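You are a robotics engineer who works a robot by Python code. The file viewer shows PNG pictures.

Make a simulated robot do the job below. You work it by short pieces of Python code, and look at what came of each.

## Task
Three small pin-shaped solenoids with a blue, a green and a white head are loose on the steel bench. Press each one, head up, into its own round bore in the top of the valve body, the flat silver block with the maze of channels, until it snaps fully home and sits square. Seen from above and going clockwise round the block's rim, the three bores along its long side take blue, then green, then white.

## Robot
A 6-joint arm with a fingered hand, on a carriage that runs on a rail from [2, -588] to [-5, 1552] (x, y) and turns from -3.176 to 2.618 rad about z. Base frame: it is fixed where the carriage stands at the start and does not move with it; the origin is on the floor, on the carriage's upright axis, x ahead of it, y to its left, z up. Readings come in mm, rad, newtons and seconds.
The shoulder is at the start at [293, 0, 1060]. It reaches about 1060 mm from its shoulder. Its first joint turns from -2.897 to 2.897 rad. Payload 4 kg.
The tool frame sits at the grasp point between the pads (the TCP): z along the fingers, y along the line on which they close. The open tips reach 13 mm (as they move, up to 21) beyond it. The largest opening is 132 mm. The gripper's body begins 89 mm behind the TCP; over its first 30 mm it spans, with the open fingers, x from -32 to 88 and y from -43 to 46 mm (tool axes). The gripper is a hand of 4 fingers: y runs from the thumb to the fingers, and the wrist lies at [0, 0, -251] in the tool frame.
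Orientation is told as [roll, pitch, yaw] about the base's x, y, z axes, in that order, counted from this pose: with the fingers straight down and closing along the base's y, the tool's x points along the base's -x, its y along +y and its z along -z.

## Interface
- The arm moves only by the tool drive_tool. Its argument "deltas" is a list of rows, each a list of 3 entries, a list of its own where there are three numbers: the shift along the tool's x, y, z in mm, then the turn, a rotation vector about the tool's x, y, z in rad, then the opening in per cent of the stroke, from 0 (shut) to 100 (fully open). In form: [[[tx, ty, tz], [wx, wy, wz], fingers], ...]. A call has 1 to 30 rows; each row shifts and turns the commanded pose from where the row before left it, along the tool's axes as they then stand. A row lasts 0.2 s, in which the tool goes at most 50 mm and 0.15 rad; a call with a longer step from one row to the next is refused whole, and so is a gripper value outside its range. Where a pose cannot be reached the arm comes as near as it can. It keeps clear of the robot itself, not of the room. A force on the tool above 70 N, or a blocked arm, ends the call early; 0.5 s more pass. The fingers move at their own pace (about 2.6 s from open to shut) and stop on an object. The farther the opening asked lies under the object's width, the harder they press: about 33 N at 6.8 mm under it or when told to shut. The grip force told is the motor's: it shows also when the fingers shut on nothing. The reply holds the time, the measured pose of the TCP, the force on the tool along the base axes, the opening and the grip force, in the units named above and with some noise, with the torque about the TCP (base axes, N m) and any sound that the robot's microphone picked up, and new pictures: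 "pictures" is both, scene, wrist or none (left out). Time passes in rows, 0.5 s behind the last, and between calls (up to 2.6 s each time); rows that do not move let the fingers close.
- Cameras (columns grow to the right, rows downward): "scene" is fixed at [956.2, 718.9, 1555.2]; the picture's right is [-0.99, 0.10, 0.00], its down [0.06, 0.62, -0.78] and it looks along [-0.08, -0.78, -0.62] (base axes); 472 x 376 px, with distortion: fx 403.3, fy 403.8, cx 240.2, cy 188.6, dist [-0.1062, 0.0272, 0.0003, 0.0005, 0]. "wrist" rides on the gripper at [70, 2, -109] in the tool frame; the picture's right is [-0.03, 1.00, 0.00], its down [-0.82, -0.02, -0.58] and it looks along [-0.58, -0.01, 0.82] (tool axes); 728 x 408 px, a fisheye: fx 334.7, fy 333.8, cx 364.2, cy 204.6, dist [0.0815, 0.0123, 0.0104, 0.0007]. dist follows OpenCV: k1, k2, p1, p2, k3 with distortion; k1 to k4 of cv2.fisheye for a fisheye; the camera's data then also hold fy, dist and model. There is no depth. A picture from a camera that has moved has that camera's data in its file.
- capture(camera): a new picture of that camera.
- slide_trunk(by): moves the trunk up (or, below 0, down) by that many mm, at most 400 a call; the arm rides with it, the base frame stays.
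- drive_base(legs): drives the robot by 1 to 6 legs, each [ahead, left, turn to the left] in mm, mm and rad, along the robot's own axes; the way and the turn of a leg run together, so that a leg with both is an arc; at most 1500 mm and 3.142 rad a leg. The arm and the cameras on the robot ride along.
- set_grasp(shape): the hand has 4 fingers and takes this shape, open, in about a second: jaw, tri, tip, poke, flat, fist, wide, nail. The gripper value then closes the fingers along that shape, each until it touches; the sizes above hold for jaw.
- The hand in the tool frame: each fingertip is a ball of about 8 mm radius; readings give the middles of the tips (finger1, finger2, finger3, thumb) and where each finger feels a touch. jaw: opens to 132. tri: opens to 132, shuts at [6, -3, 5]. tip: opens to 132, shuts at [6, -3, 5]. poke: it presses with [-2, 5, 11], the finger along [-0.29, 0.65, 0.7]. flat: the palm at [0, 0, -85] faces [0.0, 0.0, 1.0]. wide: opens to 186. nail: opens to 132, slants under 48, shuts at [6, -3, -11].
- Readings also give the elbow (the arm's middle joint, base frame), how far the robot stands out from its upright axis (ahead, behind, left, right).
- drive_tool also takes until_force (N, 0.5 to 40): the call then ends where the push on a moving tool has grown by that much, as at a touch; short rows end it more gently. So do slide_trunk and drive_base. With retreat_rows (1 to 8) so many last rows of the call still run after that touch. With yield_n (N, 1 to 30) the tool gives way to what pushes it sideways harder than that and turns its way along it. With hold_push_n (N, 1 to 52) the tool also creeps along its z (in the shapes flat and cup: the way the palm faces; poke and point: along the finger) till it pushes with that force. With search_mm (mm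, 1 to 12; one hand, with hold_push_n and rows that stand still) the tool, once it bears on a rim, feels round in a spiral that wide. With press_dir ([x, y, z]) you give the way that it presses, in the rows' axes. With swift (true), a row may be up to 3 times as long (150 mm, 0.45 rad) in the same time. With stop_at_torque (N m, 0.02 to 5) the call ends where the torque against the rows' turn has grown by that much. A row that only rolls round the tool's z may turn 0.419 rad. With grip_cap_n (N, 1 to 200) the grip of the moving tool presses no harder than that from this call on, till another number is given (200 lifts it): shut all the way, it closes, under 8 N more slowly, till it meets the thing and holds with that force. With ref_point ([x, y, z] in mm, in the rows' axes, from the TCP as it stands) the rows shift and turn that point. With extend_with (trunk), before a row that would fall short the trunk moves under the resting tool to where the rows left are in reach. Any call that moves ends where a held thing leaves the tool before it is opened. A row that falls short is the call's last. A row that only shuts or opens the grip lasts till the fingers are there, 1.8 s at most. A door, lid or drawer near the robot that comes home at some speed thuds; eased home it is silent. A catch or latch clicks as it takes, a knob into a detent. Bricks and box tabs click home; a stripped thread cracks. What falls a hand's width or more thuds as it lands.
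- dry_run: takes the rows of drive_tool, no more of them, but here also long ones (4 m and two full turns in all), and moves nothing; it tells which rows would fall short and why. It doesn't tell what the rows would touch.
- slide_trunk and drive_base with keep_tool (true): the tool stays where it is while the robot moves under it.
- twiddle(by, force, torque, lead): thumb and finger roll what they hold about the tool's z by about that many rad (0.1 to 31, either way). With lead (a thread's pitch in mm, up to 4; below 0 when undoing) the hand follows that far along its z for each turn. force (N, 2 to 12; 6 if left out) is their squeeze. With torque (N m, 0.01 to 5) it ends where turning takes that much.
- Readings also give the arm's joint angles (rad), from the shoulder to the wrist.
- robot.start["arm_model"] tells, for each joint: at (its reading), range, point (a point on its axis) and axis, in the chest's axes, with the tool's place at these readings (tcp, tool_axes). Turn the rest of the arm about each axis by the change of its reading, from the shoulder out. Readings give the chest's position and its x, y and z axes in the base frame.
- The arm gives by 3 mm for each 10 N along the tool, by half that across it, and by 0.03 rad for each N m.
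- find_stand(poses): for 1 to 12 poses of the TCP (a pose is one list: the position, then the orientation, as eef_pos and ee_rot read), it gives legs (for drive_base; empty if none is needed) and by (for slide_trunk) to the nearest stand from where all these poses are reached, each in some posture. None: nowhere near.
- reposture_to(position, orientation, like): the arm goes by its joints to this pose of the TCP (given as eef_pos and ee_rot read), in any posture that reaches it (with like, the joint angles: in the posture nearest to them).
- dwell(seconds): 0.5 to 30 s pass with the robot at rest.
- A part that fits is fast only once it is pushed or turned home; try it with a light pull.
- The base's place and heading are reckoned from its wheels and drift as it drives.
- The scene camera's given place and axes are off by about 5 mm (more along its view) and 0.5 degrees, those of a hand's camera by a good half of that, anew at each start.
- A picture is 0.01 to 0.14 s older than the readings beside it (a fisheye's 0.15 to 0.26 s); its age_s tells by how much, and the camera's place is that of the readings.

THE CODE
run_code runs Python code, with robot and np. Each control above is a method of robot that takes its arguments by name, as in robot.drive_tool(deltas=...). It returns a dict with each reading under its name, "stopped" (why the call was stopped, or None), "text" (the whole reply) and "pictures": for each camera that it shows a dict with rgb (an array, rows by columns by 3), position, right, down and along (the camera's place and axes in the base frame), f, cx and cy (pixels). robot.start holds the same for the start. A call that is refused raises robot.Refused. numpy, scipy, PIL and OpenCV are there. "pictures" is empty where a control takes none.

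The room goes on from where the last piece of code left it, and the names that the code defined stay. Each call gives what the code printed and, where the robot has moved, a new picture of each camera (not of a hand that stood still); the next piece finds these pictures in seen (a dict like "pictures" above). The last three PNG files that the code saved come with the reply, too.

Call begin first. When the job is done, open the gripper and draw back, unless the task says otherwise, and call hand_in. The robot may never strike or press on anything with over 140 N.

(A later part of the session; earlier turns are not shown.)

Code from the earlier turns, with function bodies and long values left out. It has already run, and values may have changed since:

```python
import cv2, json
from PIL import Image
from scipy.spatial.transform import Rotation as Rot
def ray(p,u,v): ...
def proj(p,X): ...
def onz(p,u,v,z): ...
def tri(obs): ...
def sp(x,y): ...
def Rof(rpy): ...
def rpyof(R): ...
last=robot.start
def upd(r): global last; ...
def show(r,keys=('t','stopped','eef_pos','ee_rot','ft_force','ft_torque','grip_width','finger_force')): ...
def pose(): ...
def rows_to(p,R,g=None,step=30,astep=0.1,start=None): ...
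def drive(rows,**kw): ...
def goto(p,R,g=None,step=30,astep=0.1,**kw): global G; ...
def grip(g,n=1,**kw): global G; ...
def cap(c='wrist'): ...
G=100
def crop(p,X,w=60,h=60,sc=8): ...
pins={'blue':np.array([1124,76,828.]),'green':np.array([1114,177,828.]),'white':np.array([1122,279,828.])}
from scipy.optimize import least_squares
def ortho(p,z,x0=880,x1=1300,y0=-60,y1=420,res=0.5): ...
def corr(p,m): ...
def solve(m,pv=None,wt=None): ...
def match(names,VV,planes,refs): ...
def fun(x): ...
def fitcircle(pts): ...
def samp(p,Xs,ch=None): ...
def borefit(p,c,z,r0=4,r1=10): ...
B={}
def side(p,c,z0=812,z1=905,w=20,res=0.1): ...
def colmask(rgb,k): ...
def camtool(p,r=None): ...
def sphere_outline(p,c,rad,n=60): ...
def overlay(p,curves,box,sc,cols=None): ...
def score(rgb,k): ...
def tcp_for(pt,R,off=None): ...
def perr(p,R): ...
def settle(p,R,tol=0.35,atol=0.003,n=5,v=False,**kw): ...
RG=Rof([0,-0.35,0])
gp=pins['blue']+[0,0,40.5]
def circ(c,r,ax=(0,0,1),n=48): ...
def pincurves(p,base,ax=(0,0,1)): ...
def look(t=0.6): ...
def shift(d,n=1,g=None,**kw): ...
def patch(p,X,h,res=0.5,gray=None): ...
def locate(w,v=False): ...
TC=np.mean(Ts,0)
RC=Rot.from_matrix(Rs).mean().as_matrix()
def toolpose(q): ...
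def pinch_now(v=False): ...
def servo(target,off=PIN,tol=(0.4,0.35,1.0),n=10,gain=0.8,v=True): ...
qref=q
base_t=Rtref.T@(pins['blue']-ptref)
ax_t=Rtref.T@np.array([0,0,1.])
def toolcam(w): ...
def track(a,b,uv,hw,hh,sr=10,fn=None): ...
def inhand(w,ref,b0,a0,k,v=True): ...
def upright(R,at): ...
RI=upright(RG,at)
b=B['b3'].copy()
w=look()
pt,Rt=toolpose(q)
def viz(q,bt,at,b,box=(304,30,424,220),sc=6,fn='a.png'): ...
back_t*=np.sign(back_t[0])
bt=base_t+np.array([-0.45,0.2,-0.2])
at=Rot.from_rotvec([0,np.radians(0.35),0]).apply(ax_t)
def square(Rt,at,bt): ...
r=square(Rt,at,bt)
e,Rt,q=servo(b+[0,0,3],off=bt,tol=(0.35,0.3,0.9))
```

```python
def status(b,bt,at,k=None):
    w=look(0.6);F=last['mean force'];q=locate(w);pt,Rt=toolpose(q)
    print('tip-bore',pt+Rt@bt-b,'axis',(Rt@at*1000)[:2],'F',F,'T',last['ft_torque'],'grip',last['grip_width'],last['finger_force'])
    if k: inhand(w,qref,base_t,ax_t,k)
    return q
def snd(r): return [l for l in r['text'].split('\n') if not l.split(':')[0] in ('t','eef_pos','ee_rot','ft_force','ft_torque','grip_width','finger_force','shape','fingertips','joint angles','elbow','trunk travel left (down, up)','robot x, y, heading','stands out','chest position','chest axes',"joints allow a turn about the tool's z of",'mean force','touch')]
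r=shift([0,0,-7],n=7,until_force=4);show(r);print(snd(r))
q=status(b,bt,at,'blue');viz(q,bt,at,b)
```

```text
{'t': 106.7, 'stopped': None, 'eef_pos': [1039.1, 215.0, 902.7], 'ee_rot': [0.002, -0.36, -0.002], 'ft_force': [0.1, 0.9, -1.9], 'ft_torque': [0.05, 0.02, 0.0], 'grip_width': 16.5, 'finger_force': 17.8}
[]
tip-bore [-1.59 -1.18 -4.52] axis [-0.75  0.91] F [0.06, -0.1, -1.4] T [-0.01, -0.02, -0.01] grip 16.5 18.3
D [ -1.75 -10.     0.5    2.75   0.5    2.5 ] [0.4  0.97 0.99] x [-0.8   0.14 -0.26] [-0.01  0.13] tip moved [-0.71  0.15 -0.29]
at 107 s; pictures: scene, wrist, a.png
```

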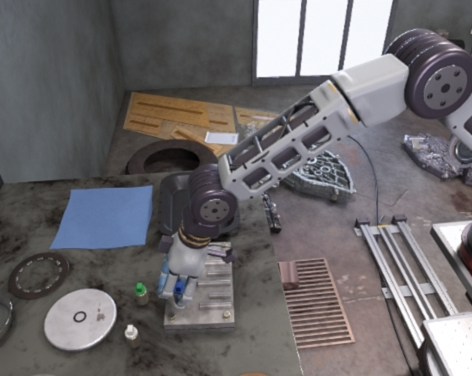

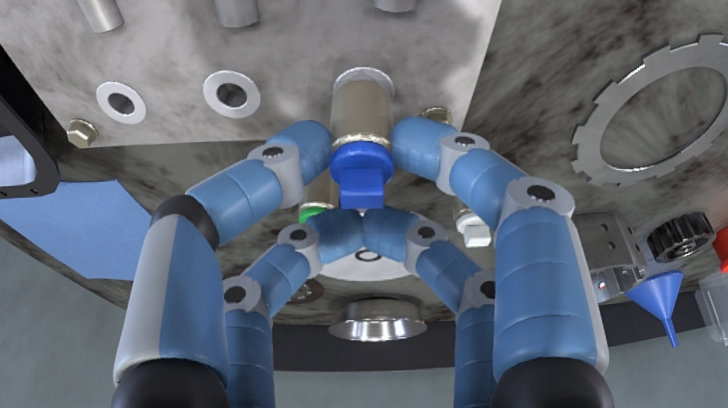

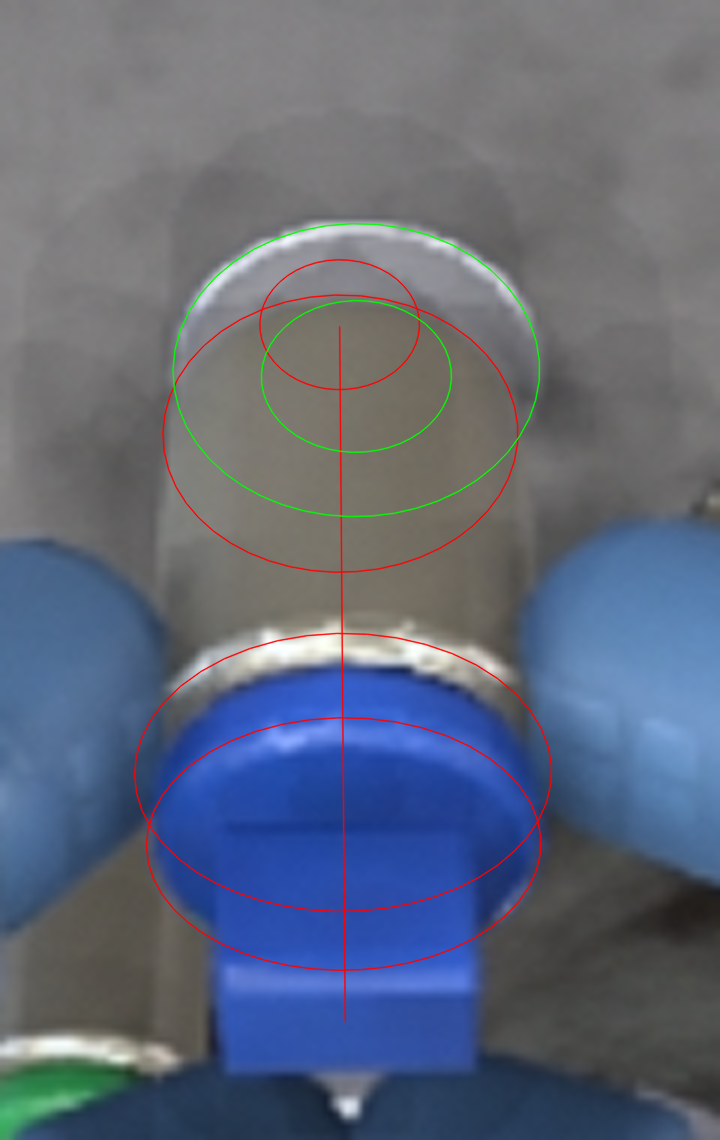

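```python
e,Rt,q=servo(b+[0,0,-5],off=bt,tol=(0.5,0.5,1.5),n=4)
for i in range(4):
    r=shift([0,0,-2.5],n=3,until_force=5);print(r['stopped'],r['ft_force'],snd(r))
    q=status(b,bt,at,'blue')
    if r['stopped'] or last['mean force'][2]>2: break
viz(q,bt,at,b)
```

```text
e [ 1.59  1.15 -0.49] F [0.17, -0.01, -1.06]
  e [ 0.39  0.27 -1.12] F [-0.4, -0.13, -0.89]
None [0.0, 0.2, -0.2] []
tip-bore [ 0.39  0.65 -5.74] axis [-0.79  0.67] F [-0.29, 0.17, -1.12] T [-0.01, 0.0, 0.03] grip 16.5 18.4
D [ 3.5  10.    0.5   2.75  0.5   2.5 ] [0.12 0.98 0.99] x [-0.82  0.14 -0.3 ] [-0.01 -0.01] tip moved [-0.82  0.15 -0.3 ]
None [0.3, -0.1, -2.2] []
tip-bore [ 0.53 -0.36 -9.  ] axis [-0.88  0.89] F [-0.19, 0.12, -1.19] T [-0.01, -0.01, -0.03] grip 16.5 18.3
D [  1.25 -10.     0.5    2.75   0.5    2.5 ] [0.66 0.98 0.99] x [0.94 0.19 2.1 ] [-0.37 10.81] tip moved [ 7.73  0.45 -1.17]
None [0.3, 0.0, -0.4] []
tip-bore [  0.82   0.65 -11.33] axis [-0.79  1.01] F [0.47, -0.32, -0.84] T [-0.03, -0.01, 0.02] grip 16.5 17.5
D [-1.   -8.    0.5   2.75  0.5   2.5 ] [0.61 0.98 0.99] x [0.59 0.11 1.83] [-0.07  8.97] tip moved [ 6.27  0.16 -0.8 ]
None [-0.3, 0.6, 0.3] []
tip-bore [  0.97   0.58 -12.93] axis [-0.55  0.52] F [-0.45, 0.28, -0.53] T [0.02, -0.01, 0.0] grip 16.5 17.5
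D [-0.75 -6.5   0.75  2.75  0.75  2.75] [0.58 0.97 0.99] x [-0.65  0.23 -0.31] [-0.03  0.69] tip moved [-0.2   0.25 -0.48]
at 115 s; pictures: scene, wrist, a.png
```

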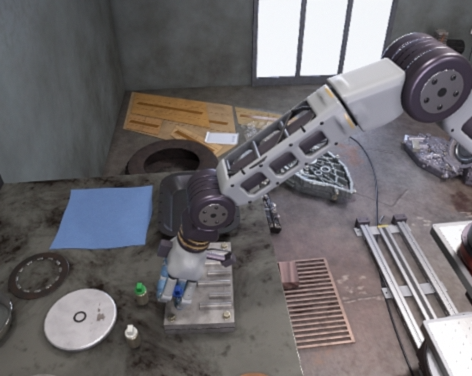

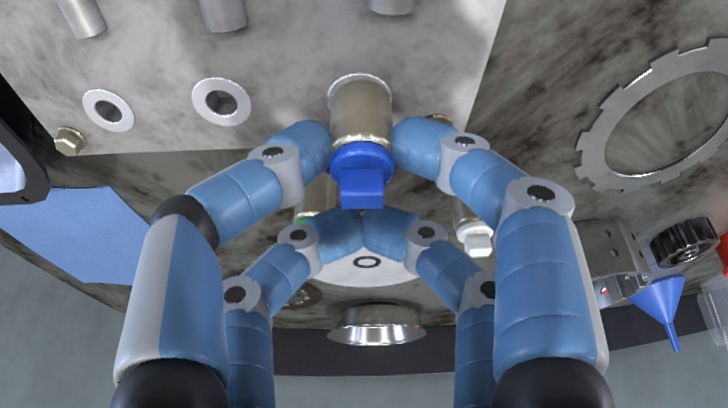

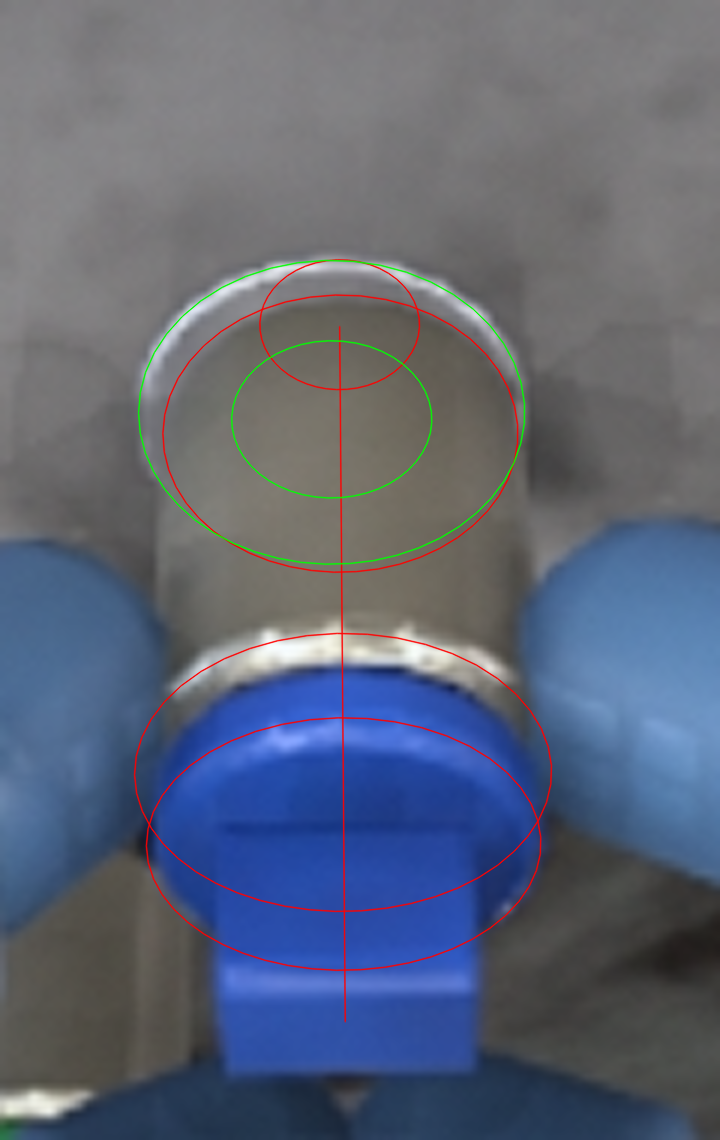

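```python
def inhand(w,ref,b0,a0,k,v=True,rim=False):
    tc=toolcam(w);back=np.cross([0,1,0],a0);back/=np.linalg.norm(back);back*=np.sign(back[0])
    feats=[(b0+a0*14+back*12.5,20,8,None),(b0+a0*47+back*11.5,22,9,None),(b0+a0*62+back*4,26,13,lambda I:score(I,k))]
    Xs=np.array([f[0] for f in feats]);U0=proj(tc,Xs);D=[];W=[]
    for f_,uv in zip(feats,U0):
        d,mx=track(ref,w,uv,f_[1],f_[2],fn=f_[3]);D.append(d);W.append(mx)
    D=np.array(D);c=b0+a0*40
    wt=np.array([[0.3,1],[1,1],[1,1]])*np.array([[0.5 if (W[0]>0.8 and rim) else 0.0],[1],[1]])
    def mv(x,X): return c+x[:3]+Rot.from_rotvec(x[3]*back+x[4]*np.array([0,1,0])).apply(X-c)
    f=least_squares(lambda x:np.r_[((proj(tc,mv(x,Xs))-U0-D)*wt).ravel()/0.25,x[:3]@back/0.6,x[1]/1,x[:3]@a0/1.0,x[3:]/0.05],np.zeros(5),x_scale=[1,1,1,.02,.02])
    b=mv(f.x,b0[None])[0];a=mv(f.x,(b0+a0)[None])[0]-b
    if v: print('   D',D.ravel() if rim else D[1:].ravel(),np.round(W,2),'x',f.x[:3],np.degrees(f.x[3:]),'tip moved',b-b0)
    return b,a
r=shift([-0.5,-0.3,0])
for i in range(6):
    r=shift([0,0,-1],n=2,until_force=10);print(r['stopped'],r['ft_force'],snd(r))
    q=status(b,bt,at,'blue')
    if r['stopped'] or last['mean force'][2]>11: break
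viz(q,bt,at,b)
```

```text
None [-0.5, -1.3, 3.8] []
tip-bore [ -0.09   0.1  -13.33] axis [-0.14  0.75] F [0.65, -0.39, 2.83] T [-0.01, 0.03, 0.01] grip 16.8 17.9
   D [0.75 3.75 1.   4.  ] [0.49 0.95 0.99] x [-0.74  0.19 -0.51] [0.25 1.49] tip moved [ 0.23  0.02 -0.88]
None [0.2, -0.8, 4.8] []
tip-bore [ -0.08   0.07 -13.45] axis [-0.13  0.66] F [0.63, 0.15, 4.5] T [-0.01, 0.04, 0.0] grip 16.8 18.6
   D [1.25 4.   1.25 4.5 ] [0.49 0.97 0.98] x [-0.65  0.4  -0.63] [-0.08  2.05] tip moved [ 0.68  0.45 -1.15]
None [-0.2, -0.9, 8.0] ['heard: snap']
tip-bore [ -0.41  -0.06 -12.81] axis [0.67 1.02] F [-0.61, -0.5, 7.77] T [0.0, 0.14, 0.01] grip 16.9 18.0
   D [1.   4.5  1.25 5.  ] [0.55 0.96 0.99] x [-0.76  0.28 -0.68] [0.22 2.23] tip moved [ 0.69  0.12 -1.25]
None [-0.8, -0.8, 8.2] []
tip-bore [ -0.41  -0.17 -12.9 ] axis [0.12 0.2 ] F [-0.44, -0.05, 8.61] T [-0.03, 0.13, 0.01] grip 16.9 18.3
   D [1.   4.75 1.5  5.25] [0.55 0.95 0.99] x [-0.81  0.24 -0.71] [0.52 2.33] tip moved [ 0.71 -0.13 -1.31]
None [-3.2, -1.1, 11.8] []
tip-bore [ -0.36  -0.12 -13.1 ] axis [2.29 0.85] F [-2.52, -0.43, 10.65] T [0.05, 0.21, 0.01] grip 17.0 18.3
   D [1.   4.75 1.5  5.5 ] [0.55 0.95 0.99] x [-0.67  0.24 -0.83] [0.51 2.76] tip moved [ 1.13 -0.11 -1.54]
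None [-1.4, -0.2, 12.0] []
tip-bore [ -0.42  -0.16 -13.22] axis [0.65 0.28] F [-1.14, -0.21, 11.6] T [-0.03, 0.17, -0.02] grip 17.4 17.8
   D [1.5  5.5  1.75 6.  ] [0.55 0.97 0.99] x [-0.97  0.44 -0.78] [0.21 2.6 ] tip moved [ 0.71  0.29 -1.45]
at 123 s; pictures: scene, wrist, a.png
```

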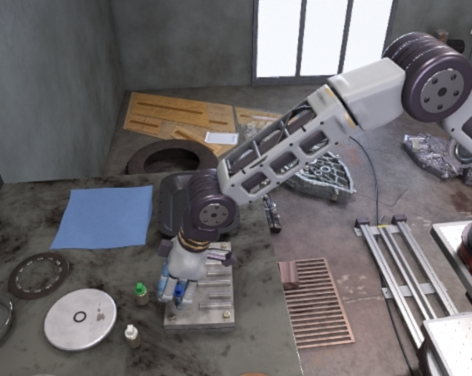

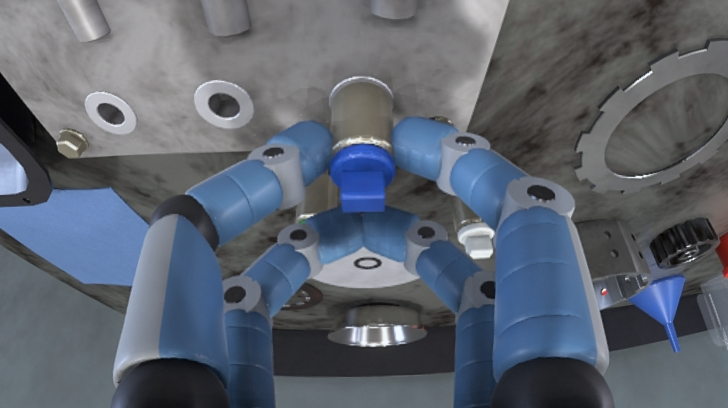

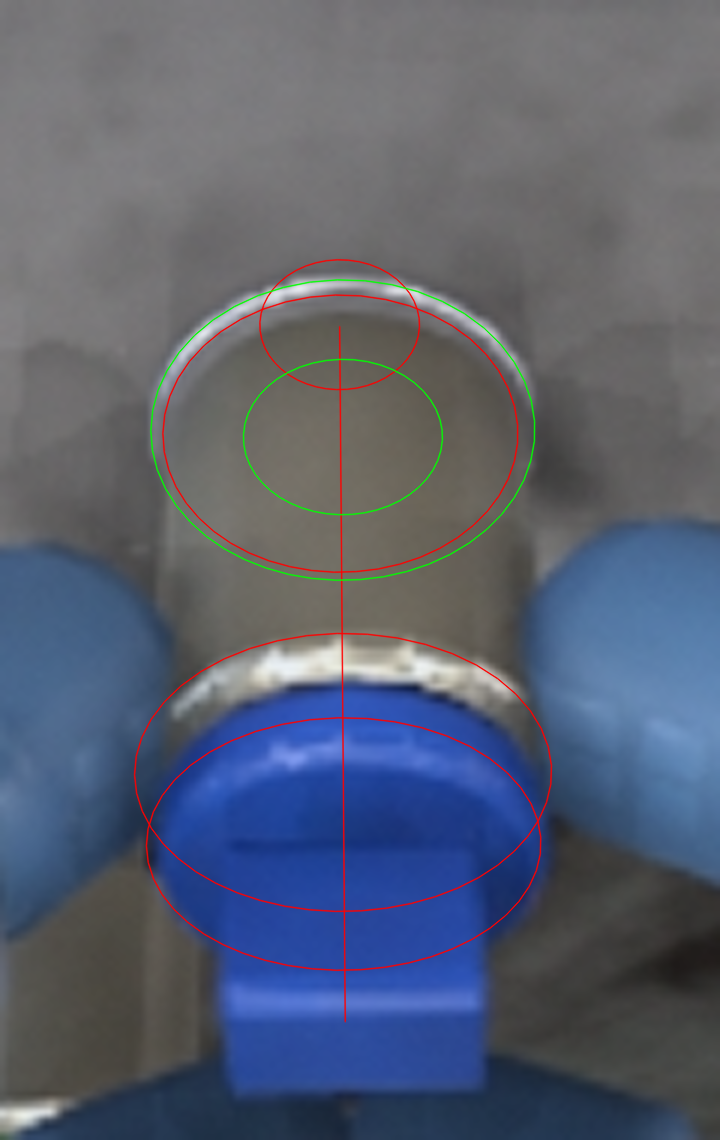

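```python
for i in range(9):
    r=shift([0,0,1],n=2);print(r['stopped'],snd(r))
    q=status(b,bt,at,'blue')
    if last['mean force'][2]<-3: break
viz(q,bt,at,b)
```

```text
None []
tip-bore [ -0.45  -0.17 -13.12] axis [0.34 0.17] F [-0.44, 0.26, 10.06] T [-0.02, 0.16, -0.01] grip 17.0 18.1
   D [1.5  5.5  1.75 5.75] [0.54 0.97 0.99] x [-1.12  0.43 -0.68] [0.23 2.11] tip moved [ 0.25  0.27 -1.22]
None []
tip-bore [ -0.46  -0.27 -13.15] axis [-0.18 -0.45] F [-0.31, 1.65, 9.79] T [0.03, 0.17, -0.01] grip 17.1 18.2
   D [2.25 5.5  2.25 5.75] [0.55 0.97 0.99] x [-1.13  0.72 -0.68] [-0.09  2.1 ] tip moved [ 0.24  0.78 -1.21]
None []
tip-bore [ -0.51  -0.21 -12.96] axis [0.09 0.15] F [-0.34, 0.23, 8.22] T [0.0, 0.13, -0.03] grip 17.1 18.1
   D [1.75 5.25 1.75 5.5 ] [0.54 0.96 0.99] x [-1.07  0.55 -0.66] [-0.08  2.  ] tip moved [ 0.23  0.61 -1.16]
None []
tip-bore [ -0.76  -0.22 -12.26] axis [0.47 0.62] F [-0.27, -0.64, 6.21] T [-0.03, 0.08, -0.01] grip 17.1 18.7
   D [1.   5.   1.5  5.25] [0.55 0.95 0.99] x [-1.01  0.23 -0.64] [0.54 1.93] tip moved [ 0.25 -0.14 -1.13]
None []
tip-bore [ -0.77  -0.2  -12.25] axis [0.35 0.71] F [0.1, -0.95, 6.5] T [0.02, 0.1, -0.02] grip 17.1 17.9
   D [1.   5.   1.5  5.25] [0.55 0.95 0.99] x [-1.01  0.23 -0.64] [0.54 1.93] tip moved [ 0.25 -0.14 -1.13]
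None []
tip-bore [ -0.67  -0.27 -12.15] axis [2.26 0.52] F [-1.74, 0.29, 5.27] T [0.04, 0.09, 0.01] grip 17.1 18.2
   D [1.5  4.5  1.75 5.  ] [0.57 0.97 0.99] x [-0.76  0.44 -0.68] [0.22 2.23] tip moved [ 0.69  0.29 -1.25]
None []
tip-bore [ -0.77  -0.26 -11.99] axis [0.65 0.4 ] F [-0.49, 0.42, 2.82] T [0.04, 0.06, -0.03] grip 17.1 18.2
   D [1.5  4.5  1.75 5.  ] [0.58 0.97 0.98] x [-0.76  0.44 -0.68] [0.22 2.23] tip moved [ 0.69  0.29 -1.25]
None []
tip-bore [ -0.76  -0.19 -11.79] axis [-0.2   0.49] F [0.01, -0.39, 1.18] T [0.01, -0.01, -0.01] grip 17.1 18.0
   D [1.25 4.25 1.25 4.5 ] [0.57 0.98 0.98] x [-0.85  0.39 -0.56] [-0.06  1.64] tip moved [ 0.21  0.44 -0.97]
None []
tip-bore [ -0.54  -0.19 -11.57] axis [0.78 0.88] F [-2.33, -0.35, -1.63] T [0.01, -0.03, 0.03] grip 17.1 18.0
   D [1.25 3.25 1.5  3.5 ] [0.58 0.96 0.99] x [-0.63  0.36 -0.46] [0.24 1.34] tip moved [ 0.24  0.19 -0.79]
at 133 s; pictures: scene, wrist, a.png
```

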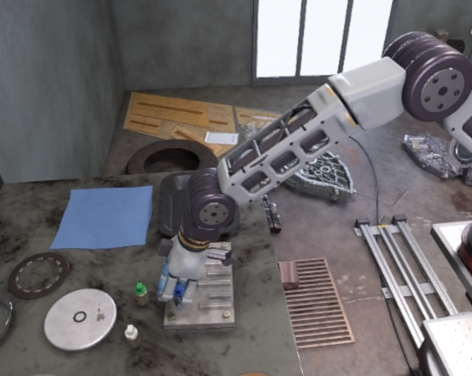

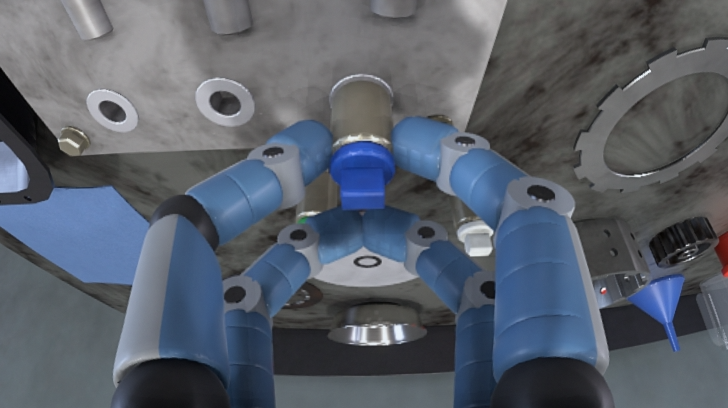

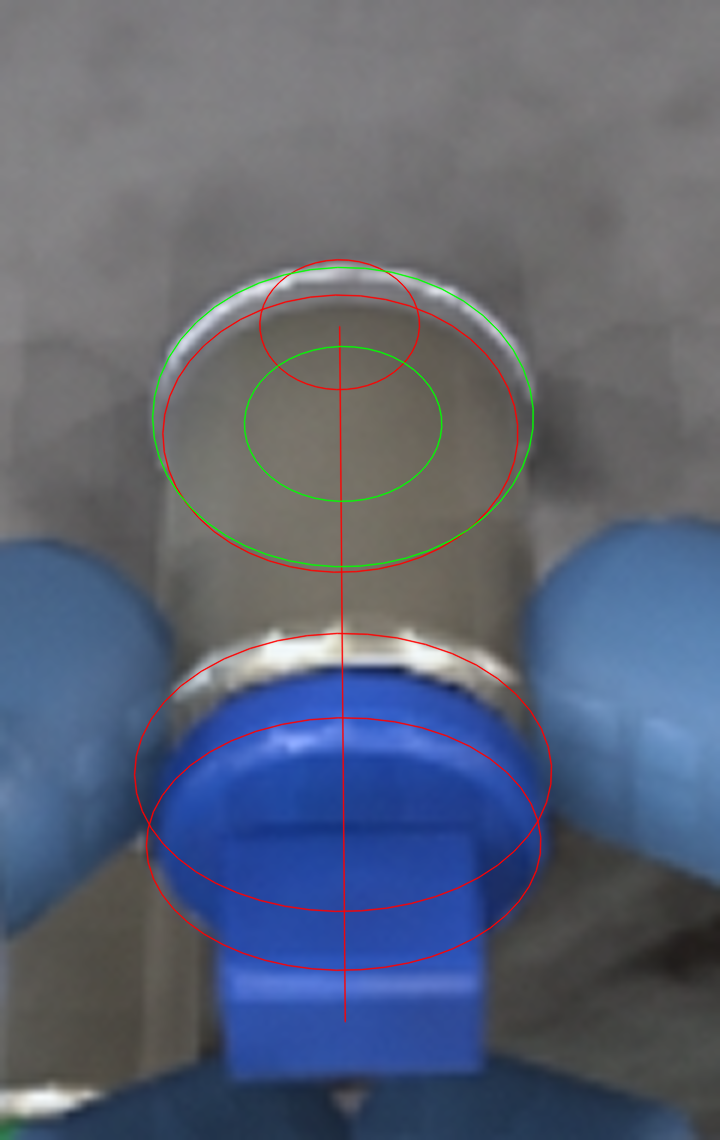

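```python
for i in range(3):
    r=shift([0.2,0,0.8],n=2);print(r['stopped'],snd(r))
    q=status(b,bt,at,'blue')
    if last['mean force'][2]<-3.2: break
viz(q,bt,at,b)
for i in range(5):
    r=shift([0,0,-1],n=2);print(r['stopped'],snd(r))
    q=status(b,bt,at,'blue')
    if last['mean force'][2]>0: break
```

```text
None []
tip-bore [ -0.54   0.13 -11.27] axis [1.24 2.47] F [-3.53, -1.97, -3.69] T [-0.03, -0.05, 0.05] grip 16.9 18.2
   D [0.25 2.75 0.25 2.25] [0.58 0.97 0.99] x [-0.96  0.06 -0.25] [ 0.02 -0.58] tip moved [-1.34  0.04 -0.12]
None []
tip-bore [ -0.62   0.2  -11.32] axis [-0.51  2.26] F [-1.52, -2.53, -2.83] T [0.0, -0.04, 0.06] grip 16.9 17.7
   D [0. 3. 0. 3.] [0.59 0.97 0.99] x [-0.71 -0.02 -0.36] [-0.02  0.7 ] tip moved [-0.26 -0.01 -0.53]
None []
tip-bore [ -0.63   0.22 -11.48] axis [-0.82  2.66] F [-1.44, -2.96, -1.16] T [-0.04, 0.0, 0.07] grip 16.9 18.5
   D [-0.25  3.25  0.    3.5 ] [0.58 0.95 0.99] x [-0.62 -0.13 -0.46] [0.27 1.33] tip moved [ 0.25 -0.32 -0.79]
None []
tip-bore [ -0.76   0.08 -11.76] axis [-0.07  1.34] F [-0.68, -1.15, 1.57] T [-0.03, 0.03, 0.02] grip 16.9 18.4
   D [0.25 4.25 0.5  4.5 ] [0.57 0.97 0.98] x [-0.84  0.03 -0.56] [0.25 1.65] tip moved [ 0.23 -0.15 -0.98]
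at 138 s; pictures: scene, wrist, a.png
```

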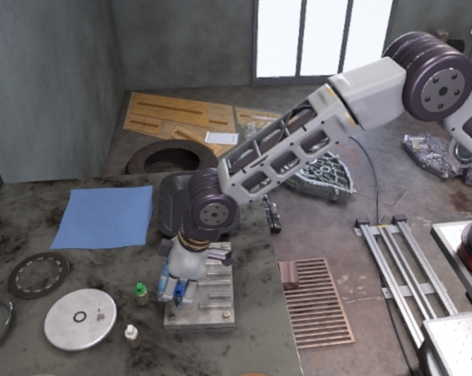

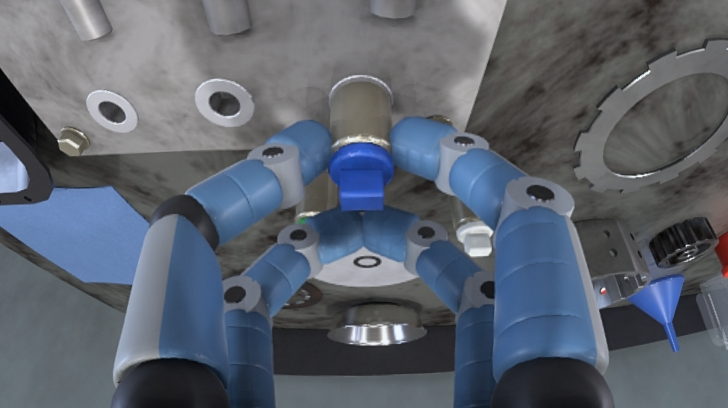

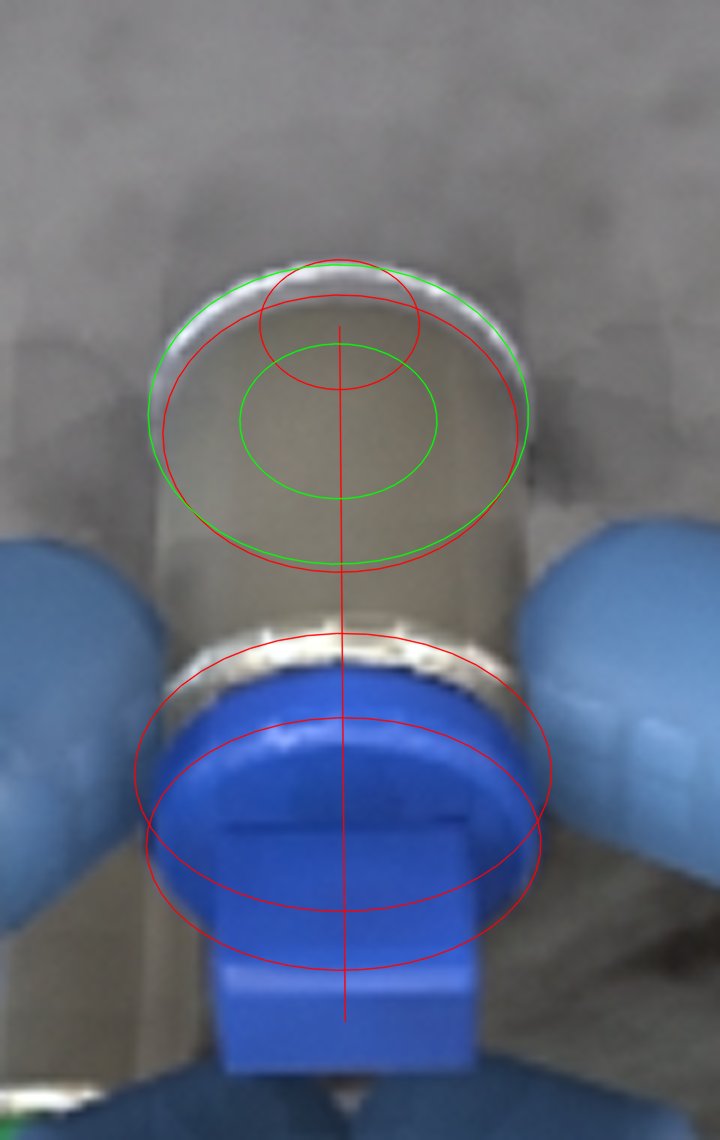

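```python
r=grip(32,4);print(r['grip_width'],r['mean force'],snd(r))
r=shift([0,0,50],n=6,until_force=5);show(r)
Rv=Rof([0,-0.6,0])
r=goto([985,200,945],Rv,step=15,until_force=6);show(r)
q=locate(look(),True)
Image.fromarray(overlay(q,pincurves(q,b+[0,0,-12])+[proj(q,circ(b,13.6))],(330,40,480,220),6)).save('a.png')
Image.fromarray(side(q,b,840,920,25,0.08)).save('b.png')
```

```text
42.6 [-0.09, -0.38, 0.79] []
{'t': 142.1, 'stopped': None, 'eef_pos': [1039.8, 215.0, 942.8], 'ee_rot': [0.002, -0.362, -0.001], 'ft_force': [0.3, -0.2, -0.5], 'ft_torque': [0.0, 0.02, 0.05], 'grip_width': 42.6, 'finger_force': 0.2}
{'t': 144.8, 'stopped': None, 'eef_pos': [985.5, 200.5, 945.0], 'ee_rot': [0.002, -0.592, 0.001], 'ft_force': [0.0, -0.5, -0.2], 'ft_torque': [0.02, -0.03, -0.03], 'grip_width': 42.6, 'finger_force': 0.0}
loc n 77 med 0.18 shift [ 0.55 -1.35  0.58] rot [-0.21  2.87 -0.  ]
at 145 s; pictures: scene, wrist, a.png, b.png
```

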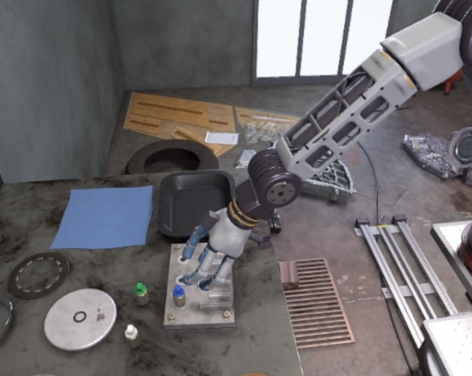

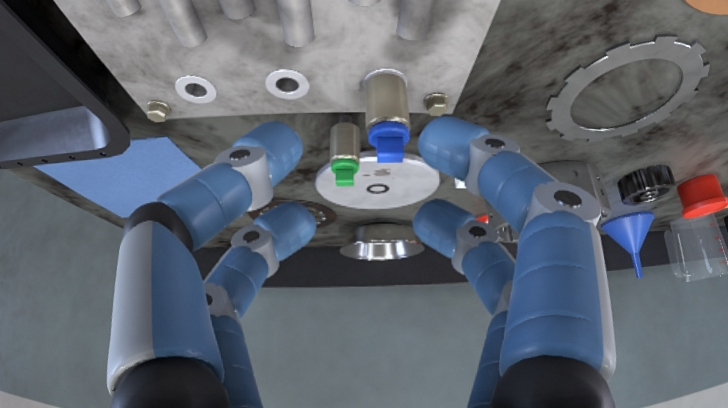

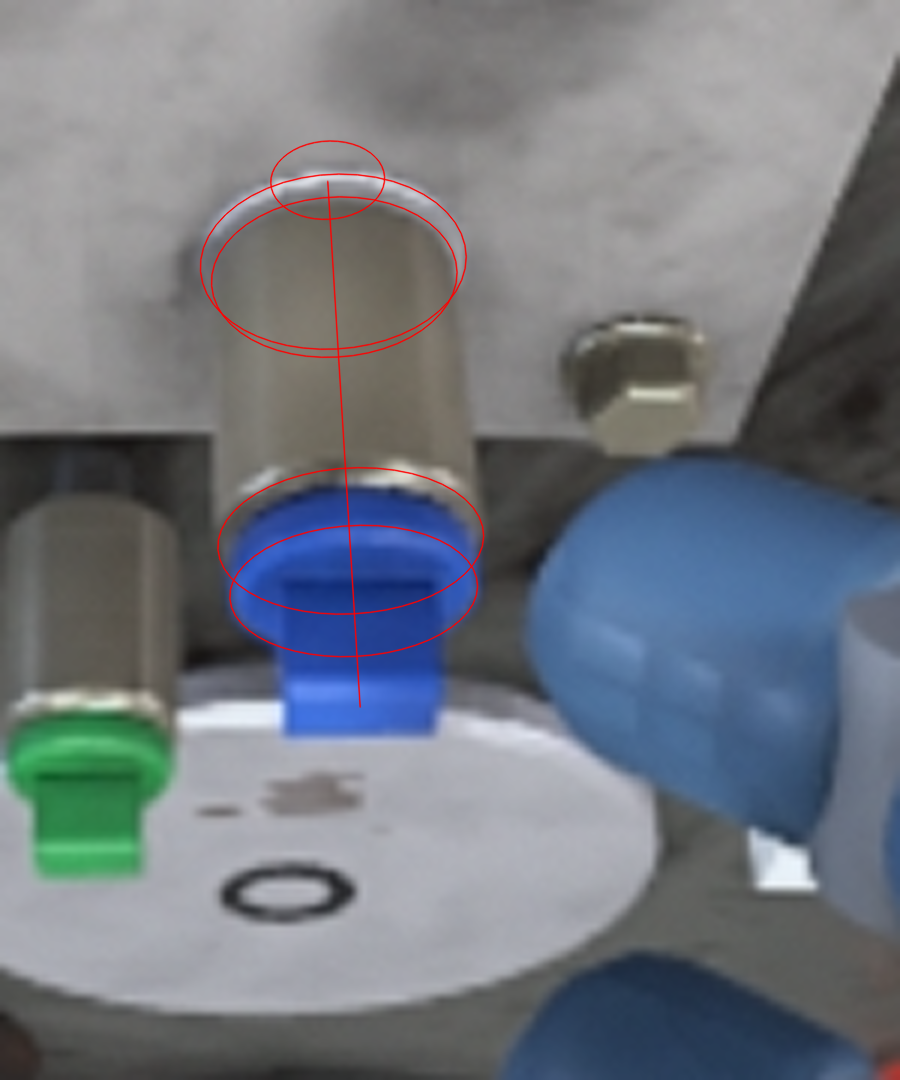

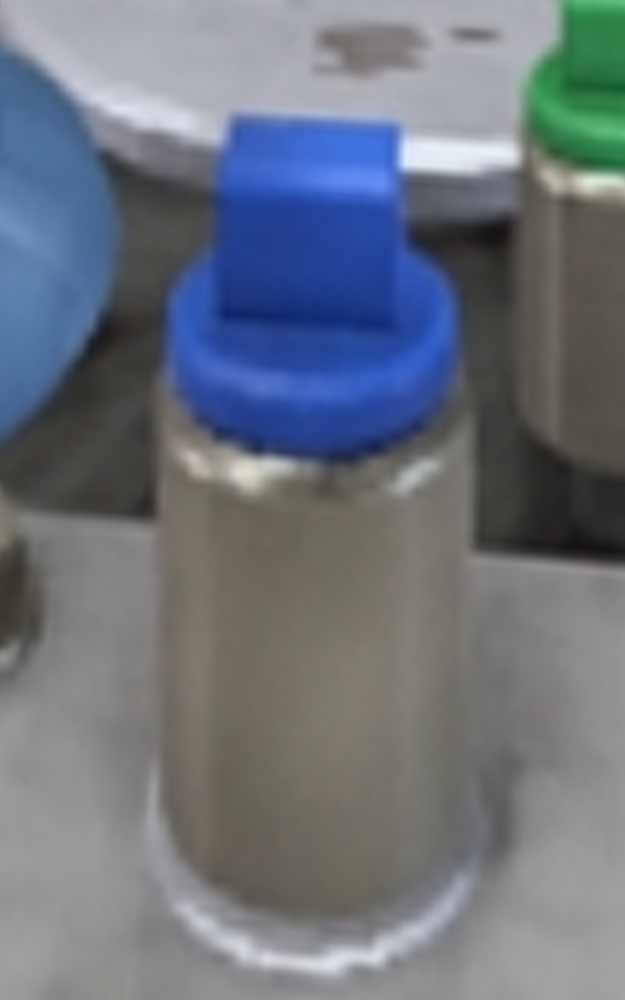

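```python
def approach(k):
    global gp
    gp=pins[k]+[0,0,40.5]
    p0,Rc=pose()
    r=goto([p0[0],p0[1],965],RG,g=34,step=15,until_force=6);show(r)
    t=tcp_for(gp,RG)
    r=goto([t[0],t[1],965],RG,step=25);show(r)
    r=goto(t+[0,0,45],RG,step=12,until_force=5);show(r)
    pc,Rt,q=pinch_now(True);print(gp-pc,rpyof(Rt)*1000)
    return pc,Rt,q
pc,Rt,q=approach('green')
Image.fromarray(overlay(q,pincurves(q,pins['green']),(304,10,424,140),7)).save('a.png')
```

```text
{'t': 146.7, 'stopped': None, 'eef_pos': [985.0, 200.9, 965.4], 'ee_rot': [-0.001, -0.357, 0.0], 'ft_force': [0.1, 1.0, 0.6], 'ft_torque': [-0.02, 0.01, 0.0], 'grip_width': 44.5, 'finger_force': 0.1}
{'t': 148.3, 'stopped': None, 'eef_pos': [1126.1, 184.2, 969.3], 'ee_rot': [-0.001, -0.347, -0.001], 'ft_force': [-0.2, -0.3, -0.1], 'ft_torque': [-0.01, -0.01, 0.04], 'grip_width': 44.5, 'finger_force': 0.0}
{'t': 150.7, 'stopped': None, 'eef_pos': [1121.1, 189.3, 913.1], 'ee_rot': [0.0, -0.349, 0.0], 'ft_force': [0.4, -0.8, -0.6], 'ft_torque': [0.03, -0.01, 0.01], 'grip_width': 44.5, 'finger_force': 0.2}
loc n 51 med 0.17 shift [0.3  0.52 0.38] rot [ 0.33 -0.7   0.48]
[  1.98  -2.77 -40.91] [   0.33 -350.      0.14]
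at 151 s; pictures: scene, wrist, a.png
```

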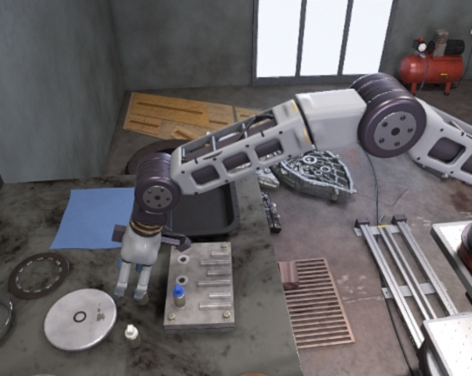

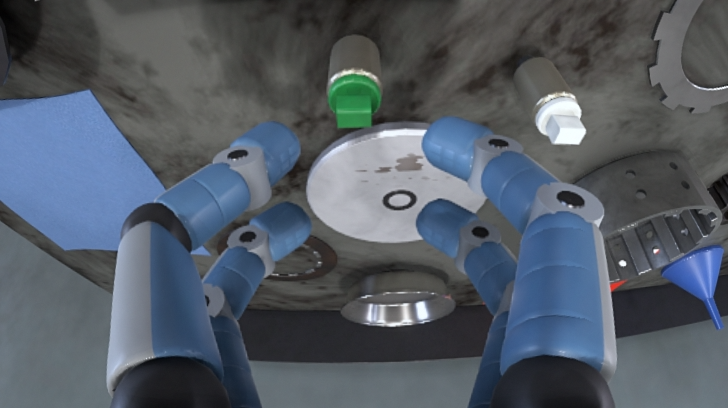

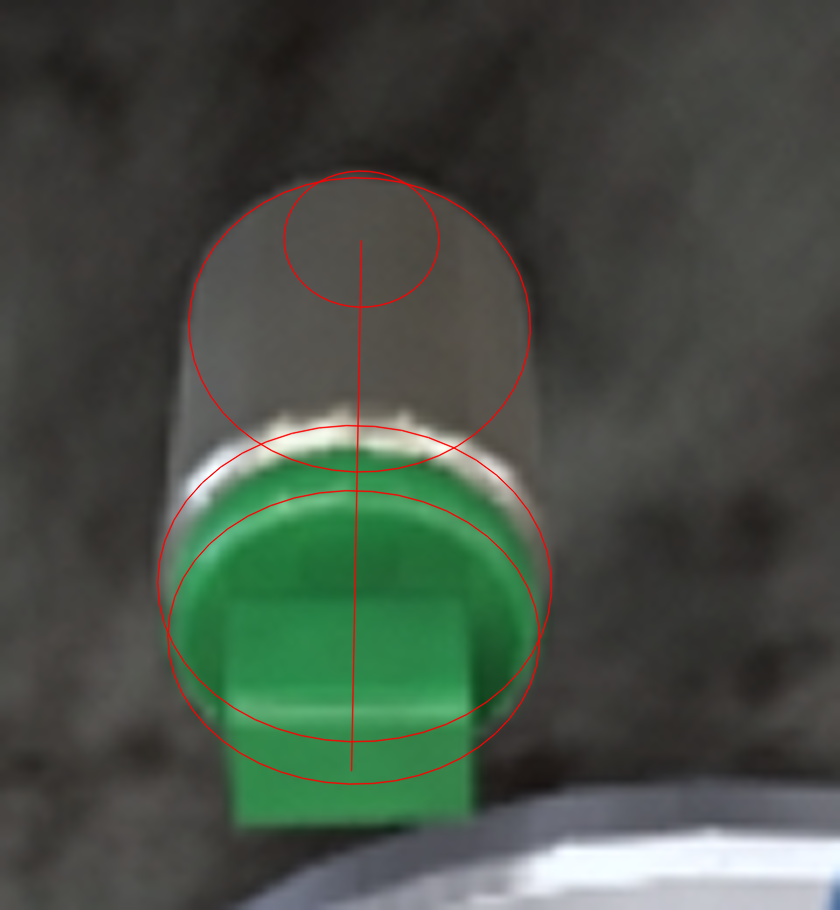

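```python
def lower_and_centre(k,pc):
    d=gp-pc;r=shift([d[0],d[1],0]);r=shift([0,0,d[2]],n=8,until_force=3);show(r)
    if r['stopped']: return None
    e,Rt,q=servo(gp+[0.3,0.1,0],tol=(1.2,1.0,1.5),n=4)
    r=grip(25,4);print(r['grip_width'],r['fingertips'])
    e,Rt,q=servo(gp+[0.3,0.1,0],n=14)
    Image.fromarray(overlay(q,pincurves(q,pins[k]),(284,60,444,230),6)).save('a.png')
    return q
q=lower_and_centre('green',pc)
```

```text
{'t': 153.8, 'stopped': None, 'eef_pos': [1125.9, 184.6, 872.4], 'ee_rot': [0.0, -0.349, 0.0], 'ft_force': [0.5, 0.0, -0.7], 'ft_torque': [-0.03, 0.0, 0.01], 'grip_width': 44.5, 'finger_force': 0.1}
  e [-1.02  0.96  0.11] F [-0.13, -0.03, 0.26]
32.7 [[18.1, 24.8, 4.7], [-17.1, 25.2, 5.2], [-18.2, -23.9, 5.3], [18.4, -24.6, 5.5]]
  e [-1.    0.99 -0.01] F [-0.19, -0.18, 0.0]
  e [-0.14 -0.11  0.05] F [0.34, 0.16, -0.26]
at 157 s; pictures: scene, wrist, a.png
```

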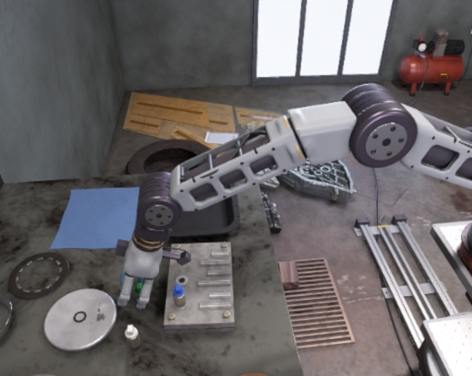

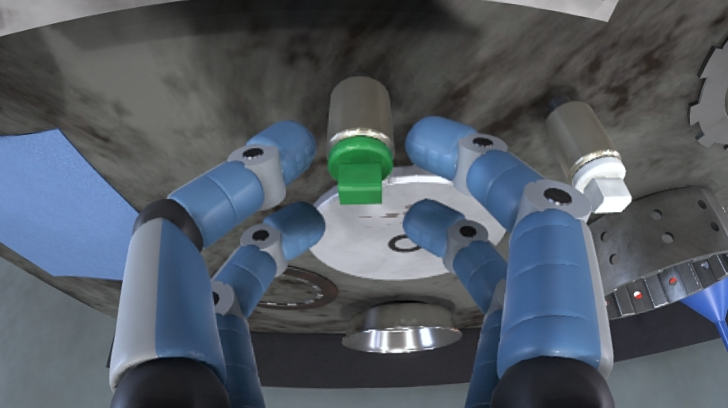

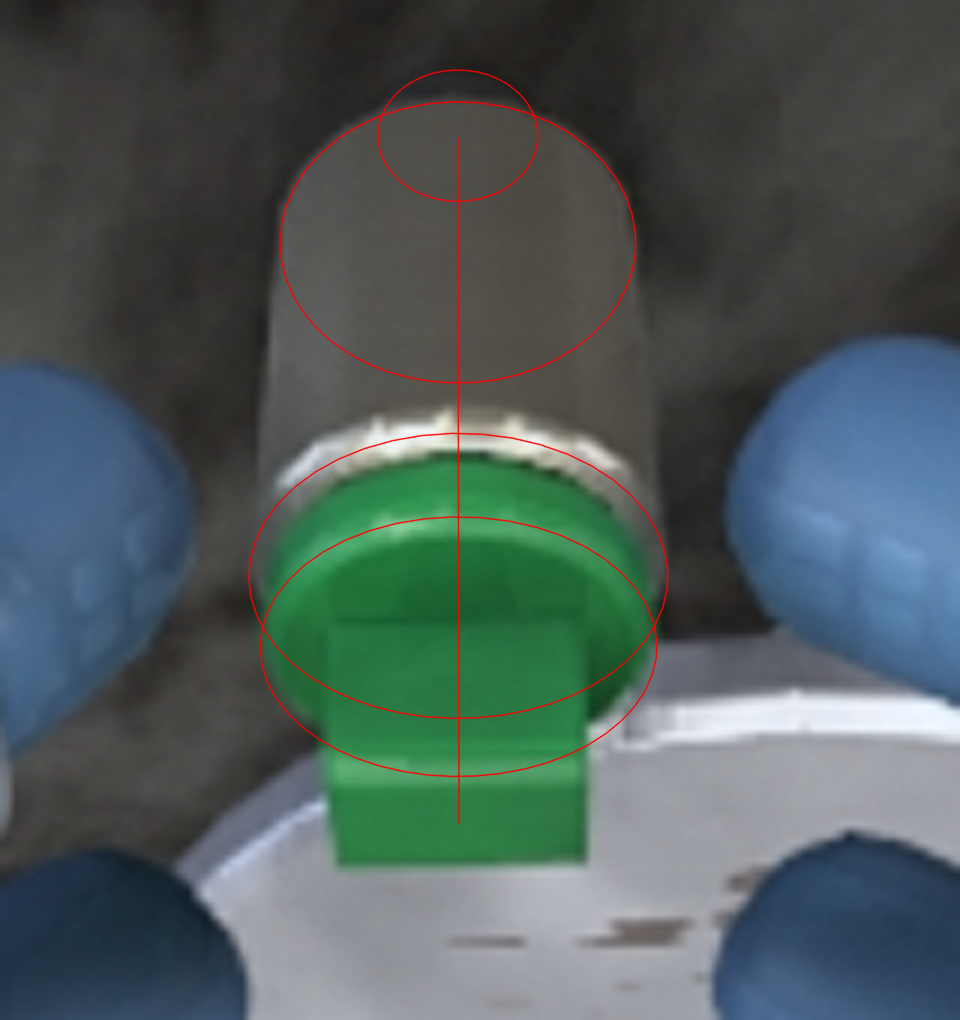

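```python
def take(k,q):
    global qref,base_t,ax_t
    qref=q;ptref,Rtref=toolpose(q)
    base_t=Rtref.T@(pins[k]-ptref);ax_t=Rtref.T@np.array([0,0,1.]);print(base_t,ax_t)
    r=grip(12,4,grip_cap_n=6);print(r['grip_width'],r['finger_force'],r.get('touch'),snd(r))
    inhand(look(),qref,base_t,ax_t,k,rim=True)
    r=grip(0,3,grip_cap_n=18);print(r['grip_width'],r['finger_force'],r.get('touch'),snd(r))
    bt,at=inhand(look(),qref,base_t,ax_t,k,rim=True)
    if np.linalg.norm(bt-base_t)>2.5 or not r.get('touch') or r['touch'][0] is None or r['touch'][3] is None: print('check');return bt,at
    r=shift([0,0,16],n=4);show(r)
    bt,at=inhand(look(),qref,base_t,ax_t,k,rim=True)
    r=shift([0,0,50],n=5);show(r);print(r.get('touch'))
    w=look();inhand(w,qref,base_t,ax_t,k,rim=True)
    Image.fromarray(overlay(w,pincurves(toolcam(w),bt,at),(304,60,424,220),6)).save('a.png')
    return bt,at
bt,at=take('green',q)
```

```text
[32.29 -0.2  42.85] [-0.34 -0.   -0.94]
19.0 5.9 [[16.7, 13.0, 5.5], None, None, [18.5, -12.0, 5.1]] []
   D [0.5  0.5  1.25 1.   1.75 1.25] [0.99 0.98 0.99] x [-0.17  0.35 -0.35] [0.53 0.25] tip moved [-0.01 -0.02 -0.41]
17.5 8.7 [[16.8, 12.6, 6.1], None, None, [18.1, -12.2, 5.8]] []
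   D [0.75 1.   1.25 1.5  1.5  1.25] [0.99 0.99 0.99] x [-0.46  0.37 -0.01] [0.26 0.15] tip moved [-0.36  0.19 -0.05]
{'t': 162.2, 'stopped': None, 'eef_pos': [1125.9, 185.5, 887.6], 'ee_rot': [0.0, -0.351, 0.0], 'ft_force': [-0.2, 0.7, -1.4], 'ft_torque': [0.0, -0.01, 0.01], 'grip_width': 15.2, 'finger_force': 18.1}
   D [ 1.25  4.5   3.   10.    3.5   4.5 ] [0.96 0.89 0.94] x [-3.86  0.76  3.87] [0.69 3.28] tip moved [-1.73  0.28  3.02]
{'t': 164.1, 'stopped': None, 'eef_pos': [1124.3, 186.4, 938.3], 'ee_rot': [0.0, -0.351, 0.0], 'ft_force': [0.0, 0.0, -0.4], 'ft_torque': [0.01, 0.04, 0.02], 'grip_width': 15.3, 'finger_force': 17.8}
[[17.3, 12.0, 5.6], None, None, [17.7, -11.0, 5.2]]
   D [ 1.   4.5  3.  10.   3.5  4.5] [0.94 0.87 0.94] x [-3.86  0.75  3.87] [0.71 3.28] tip moved [-1.73  0.25  3.02]
at 165 s; pictures: scene, wrist, a.png
```

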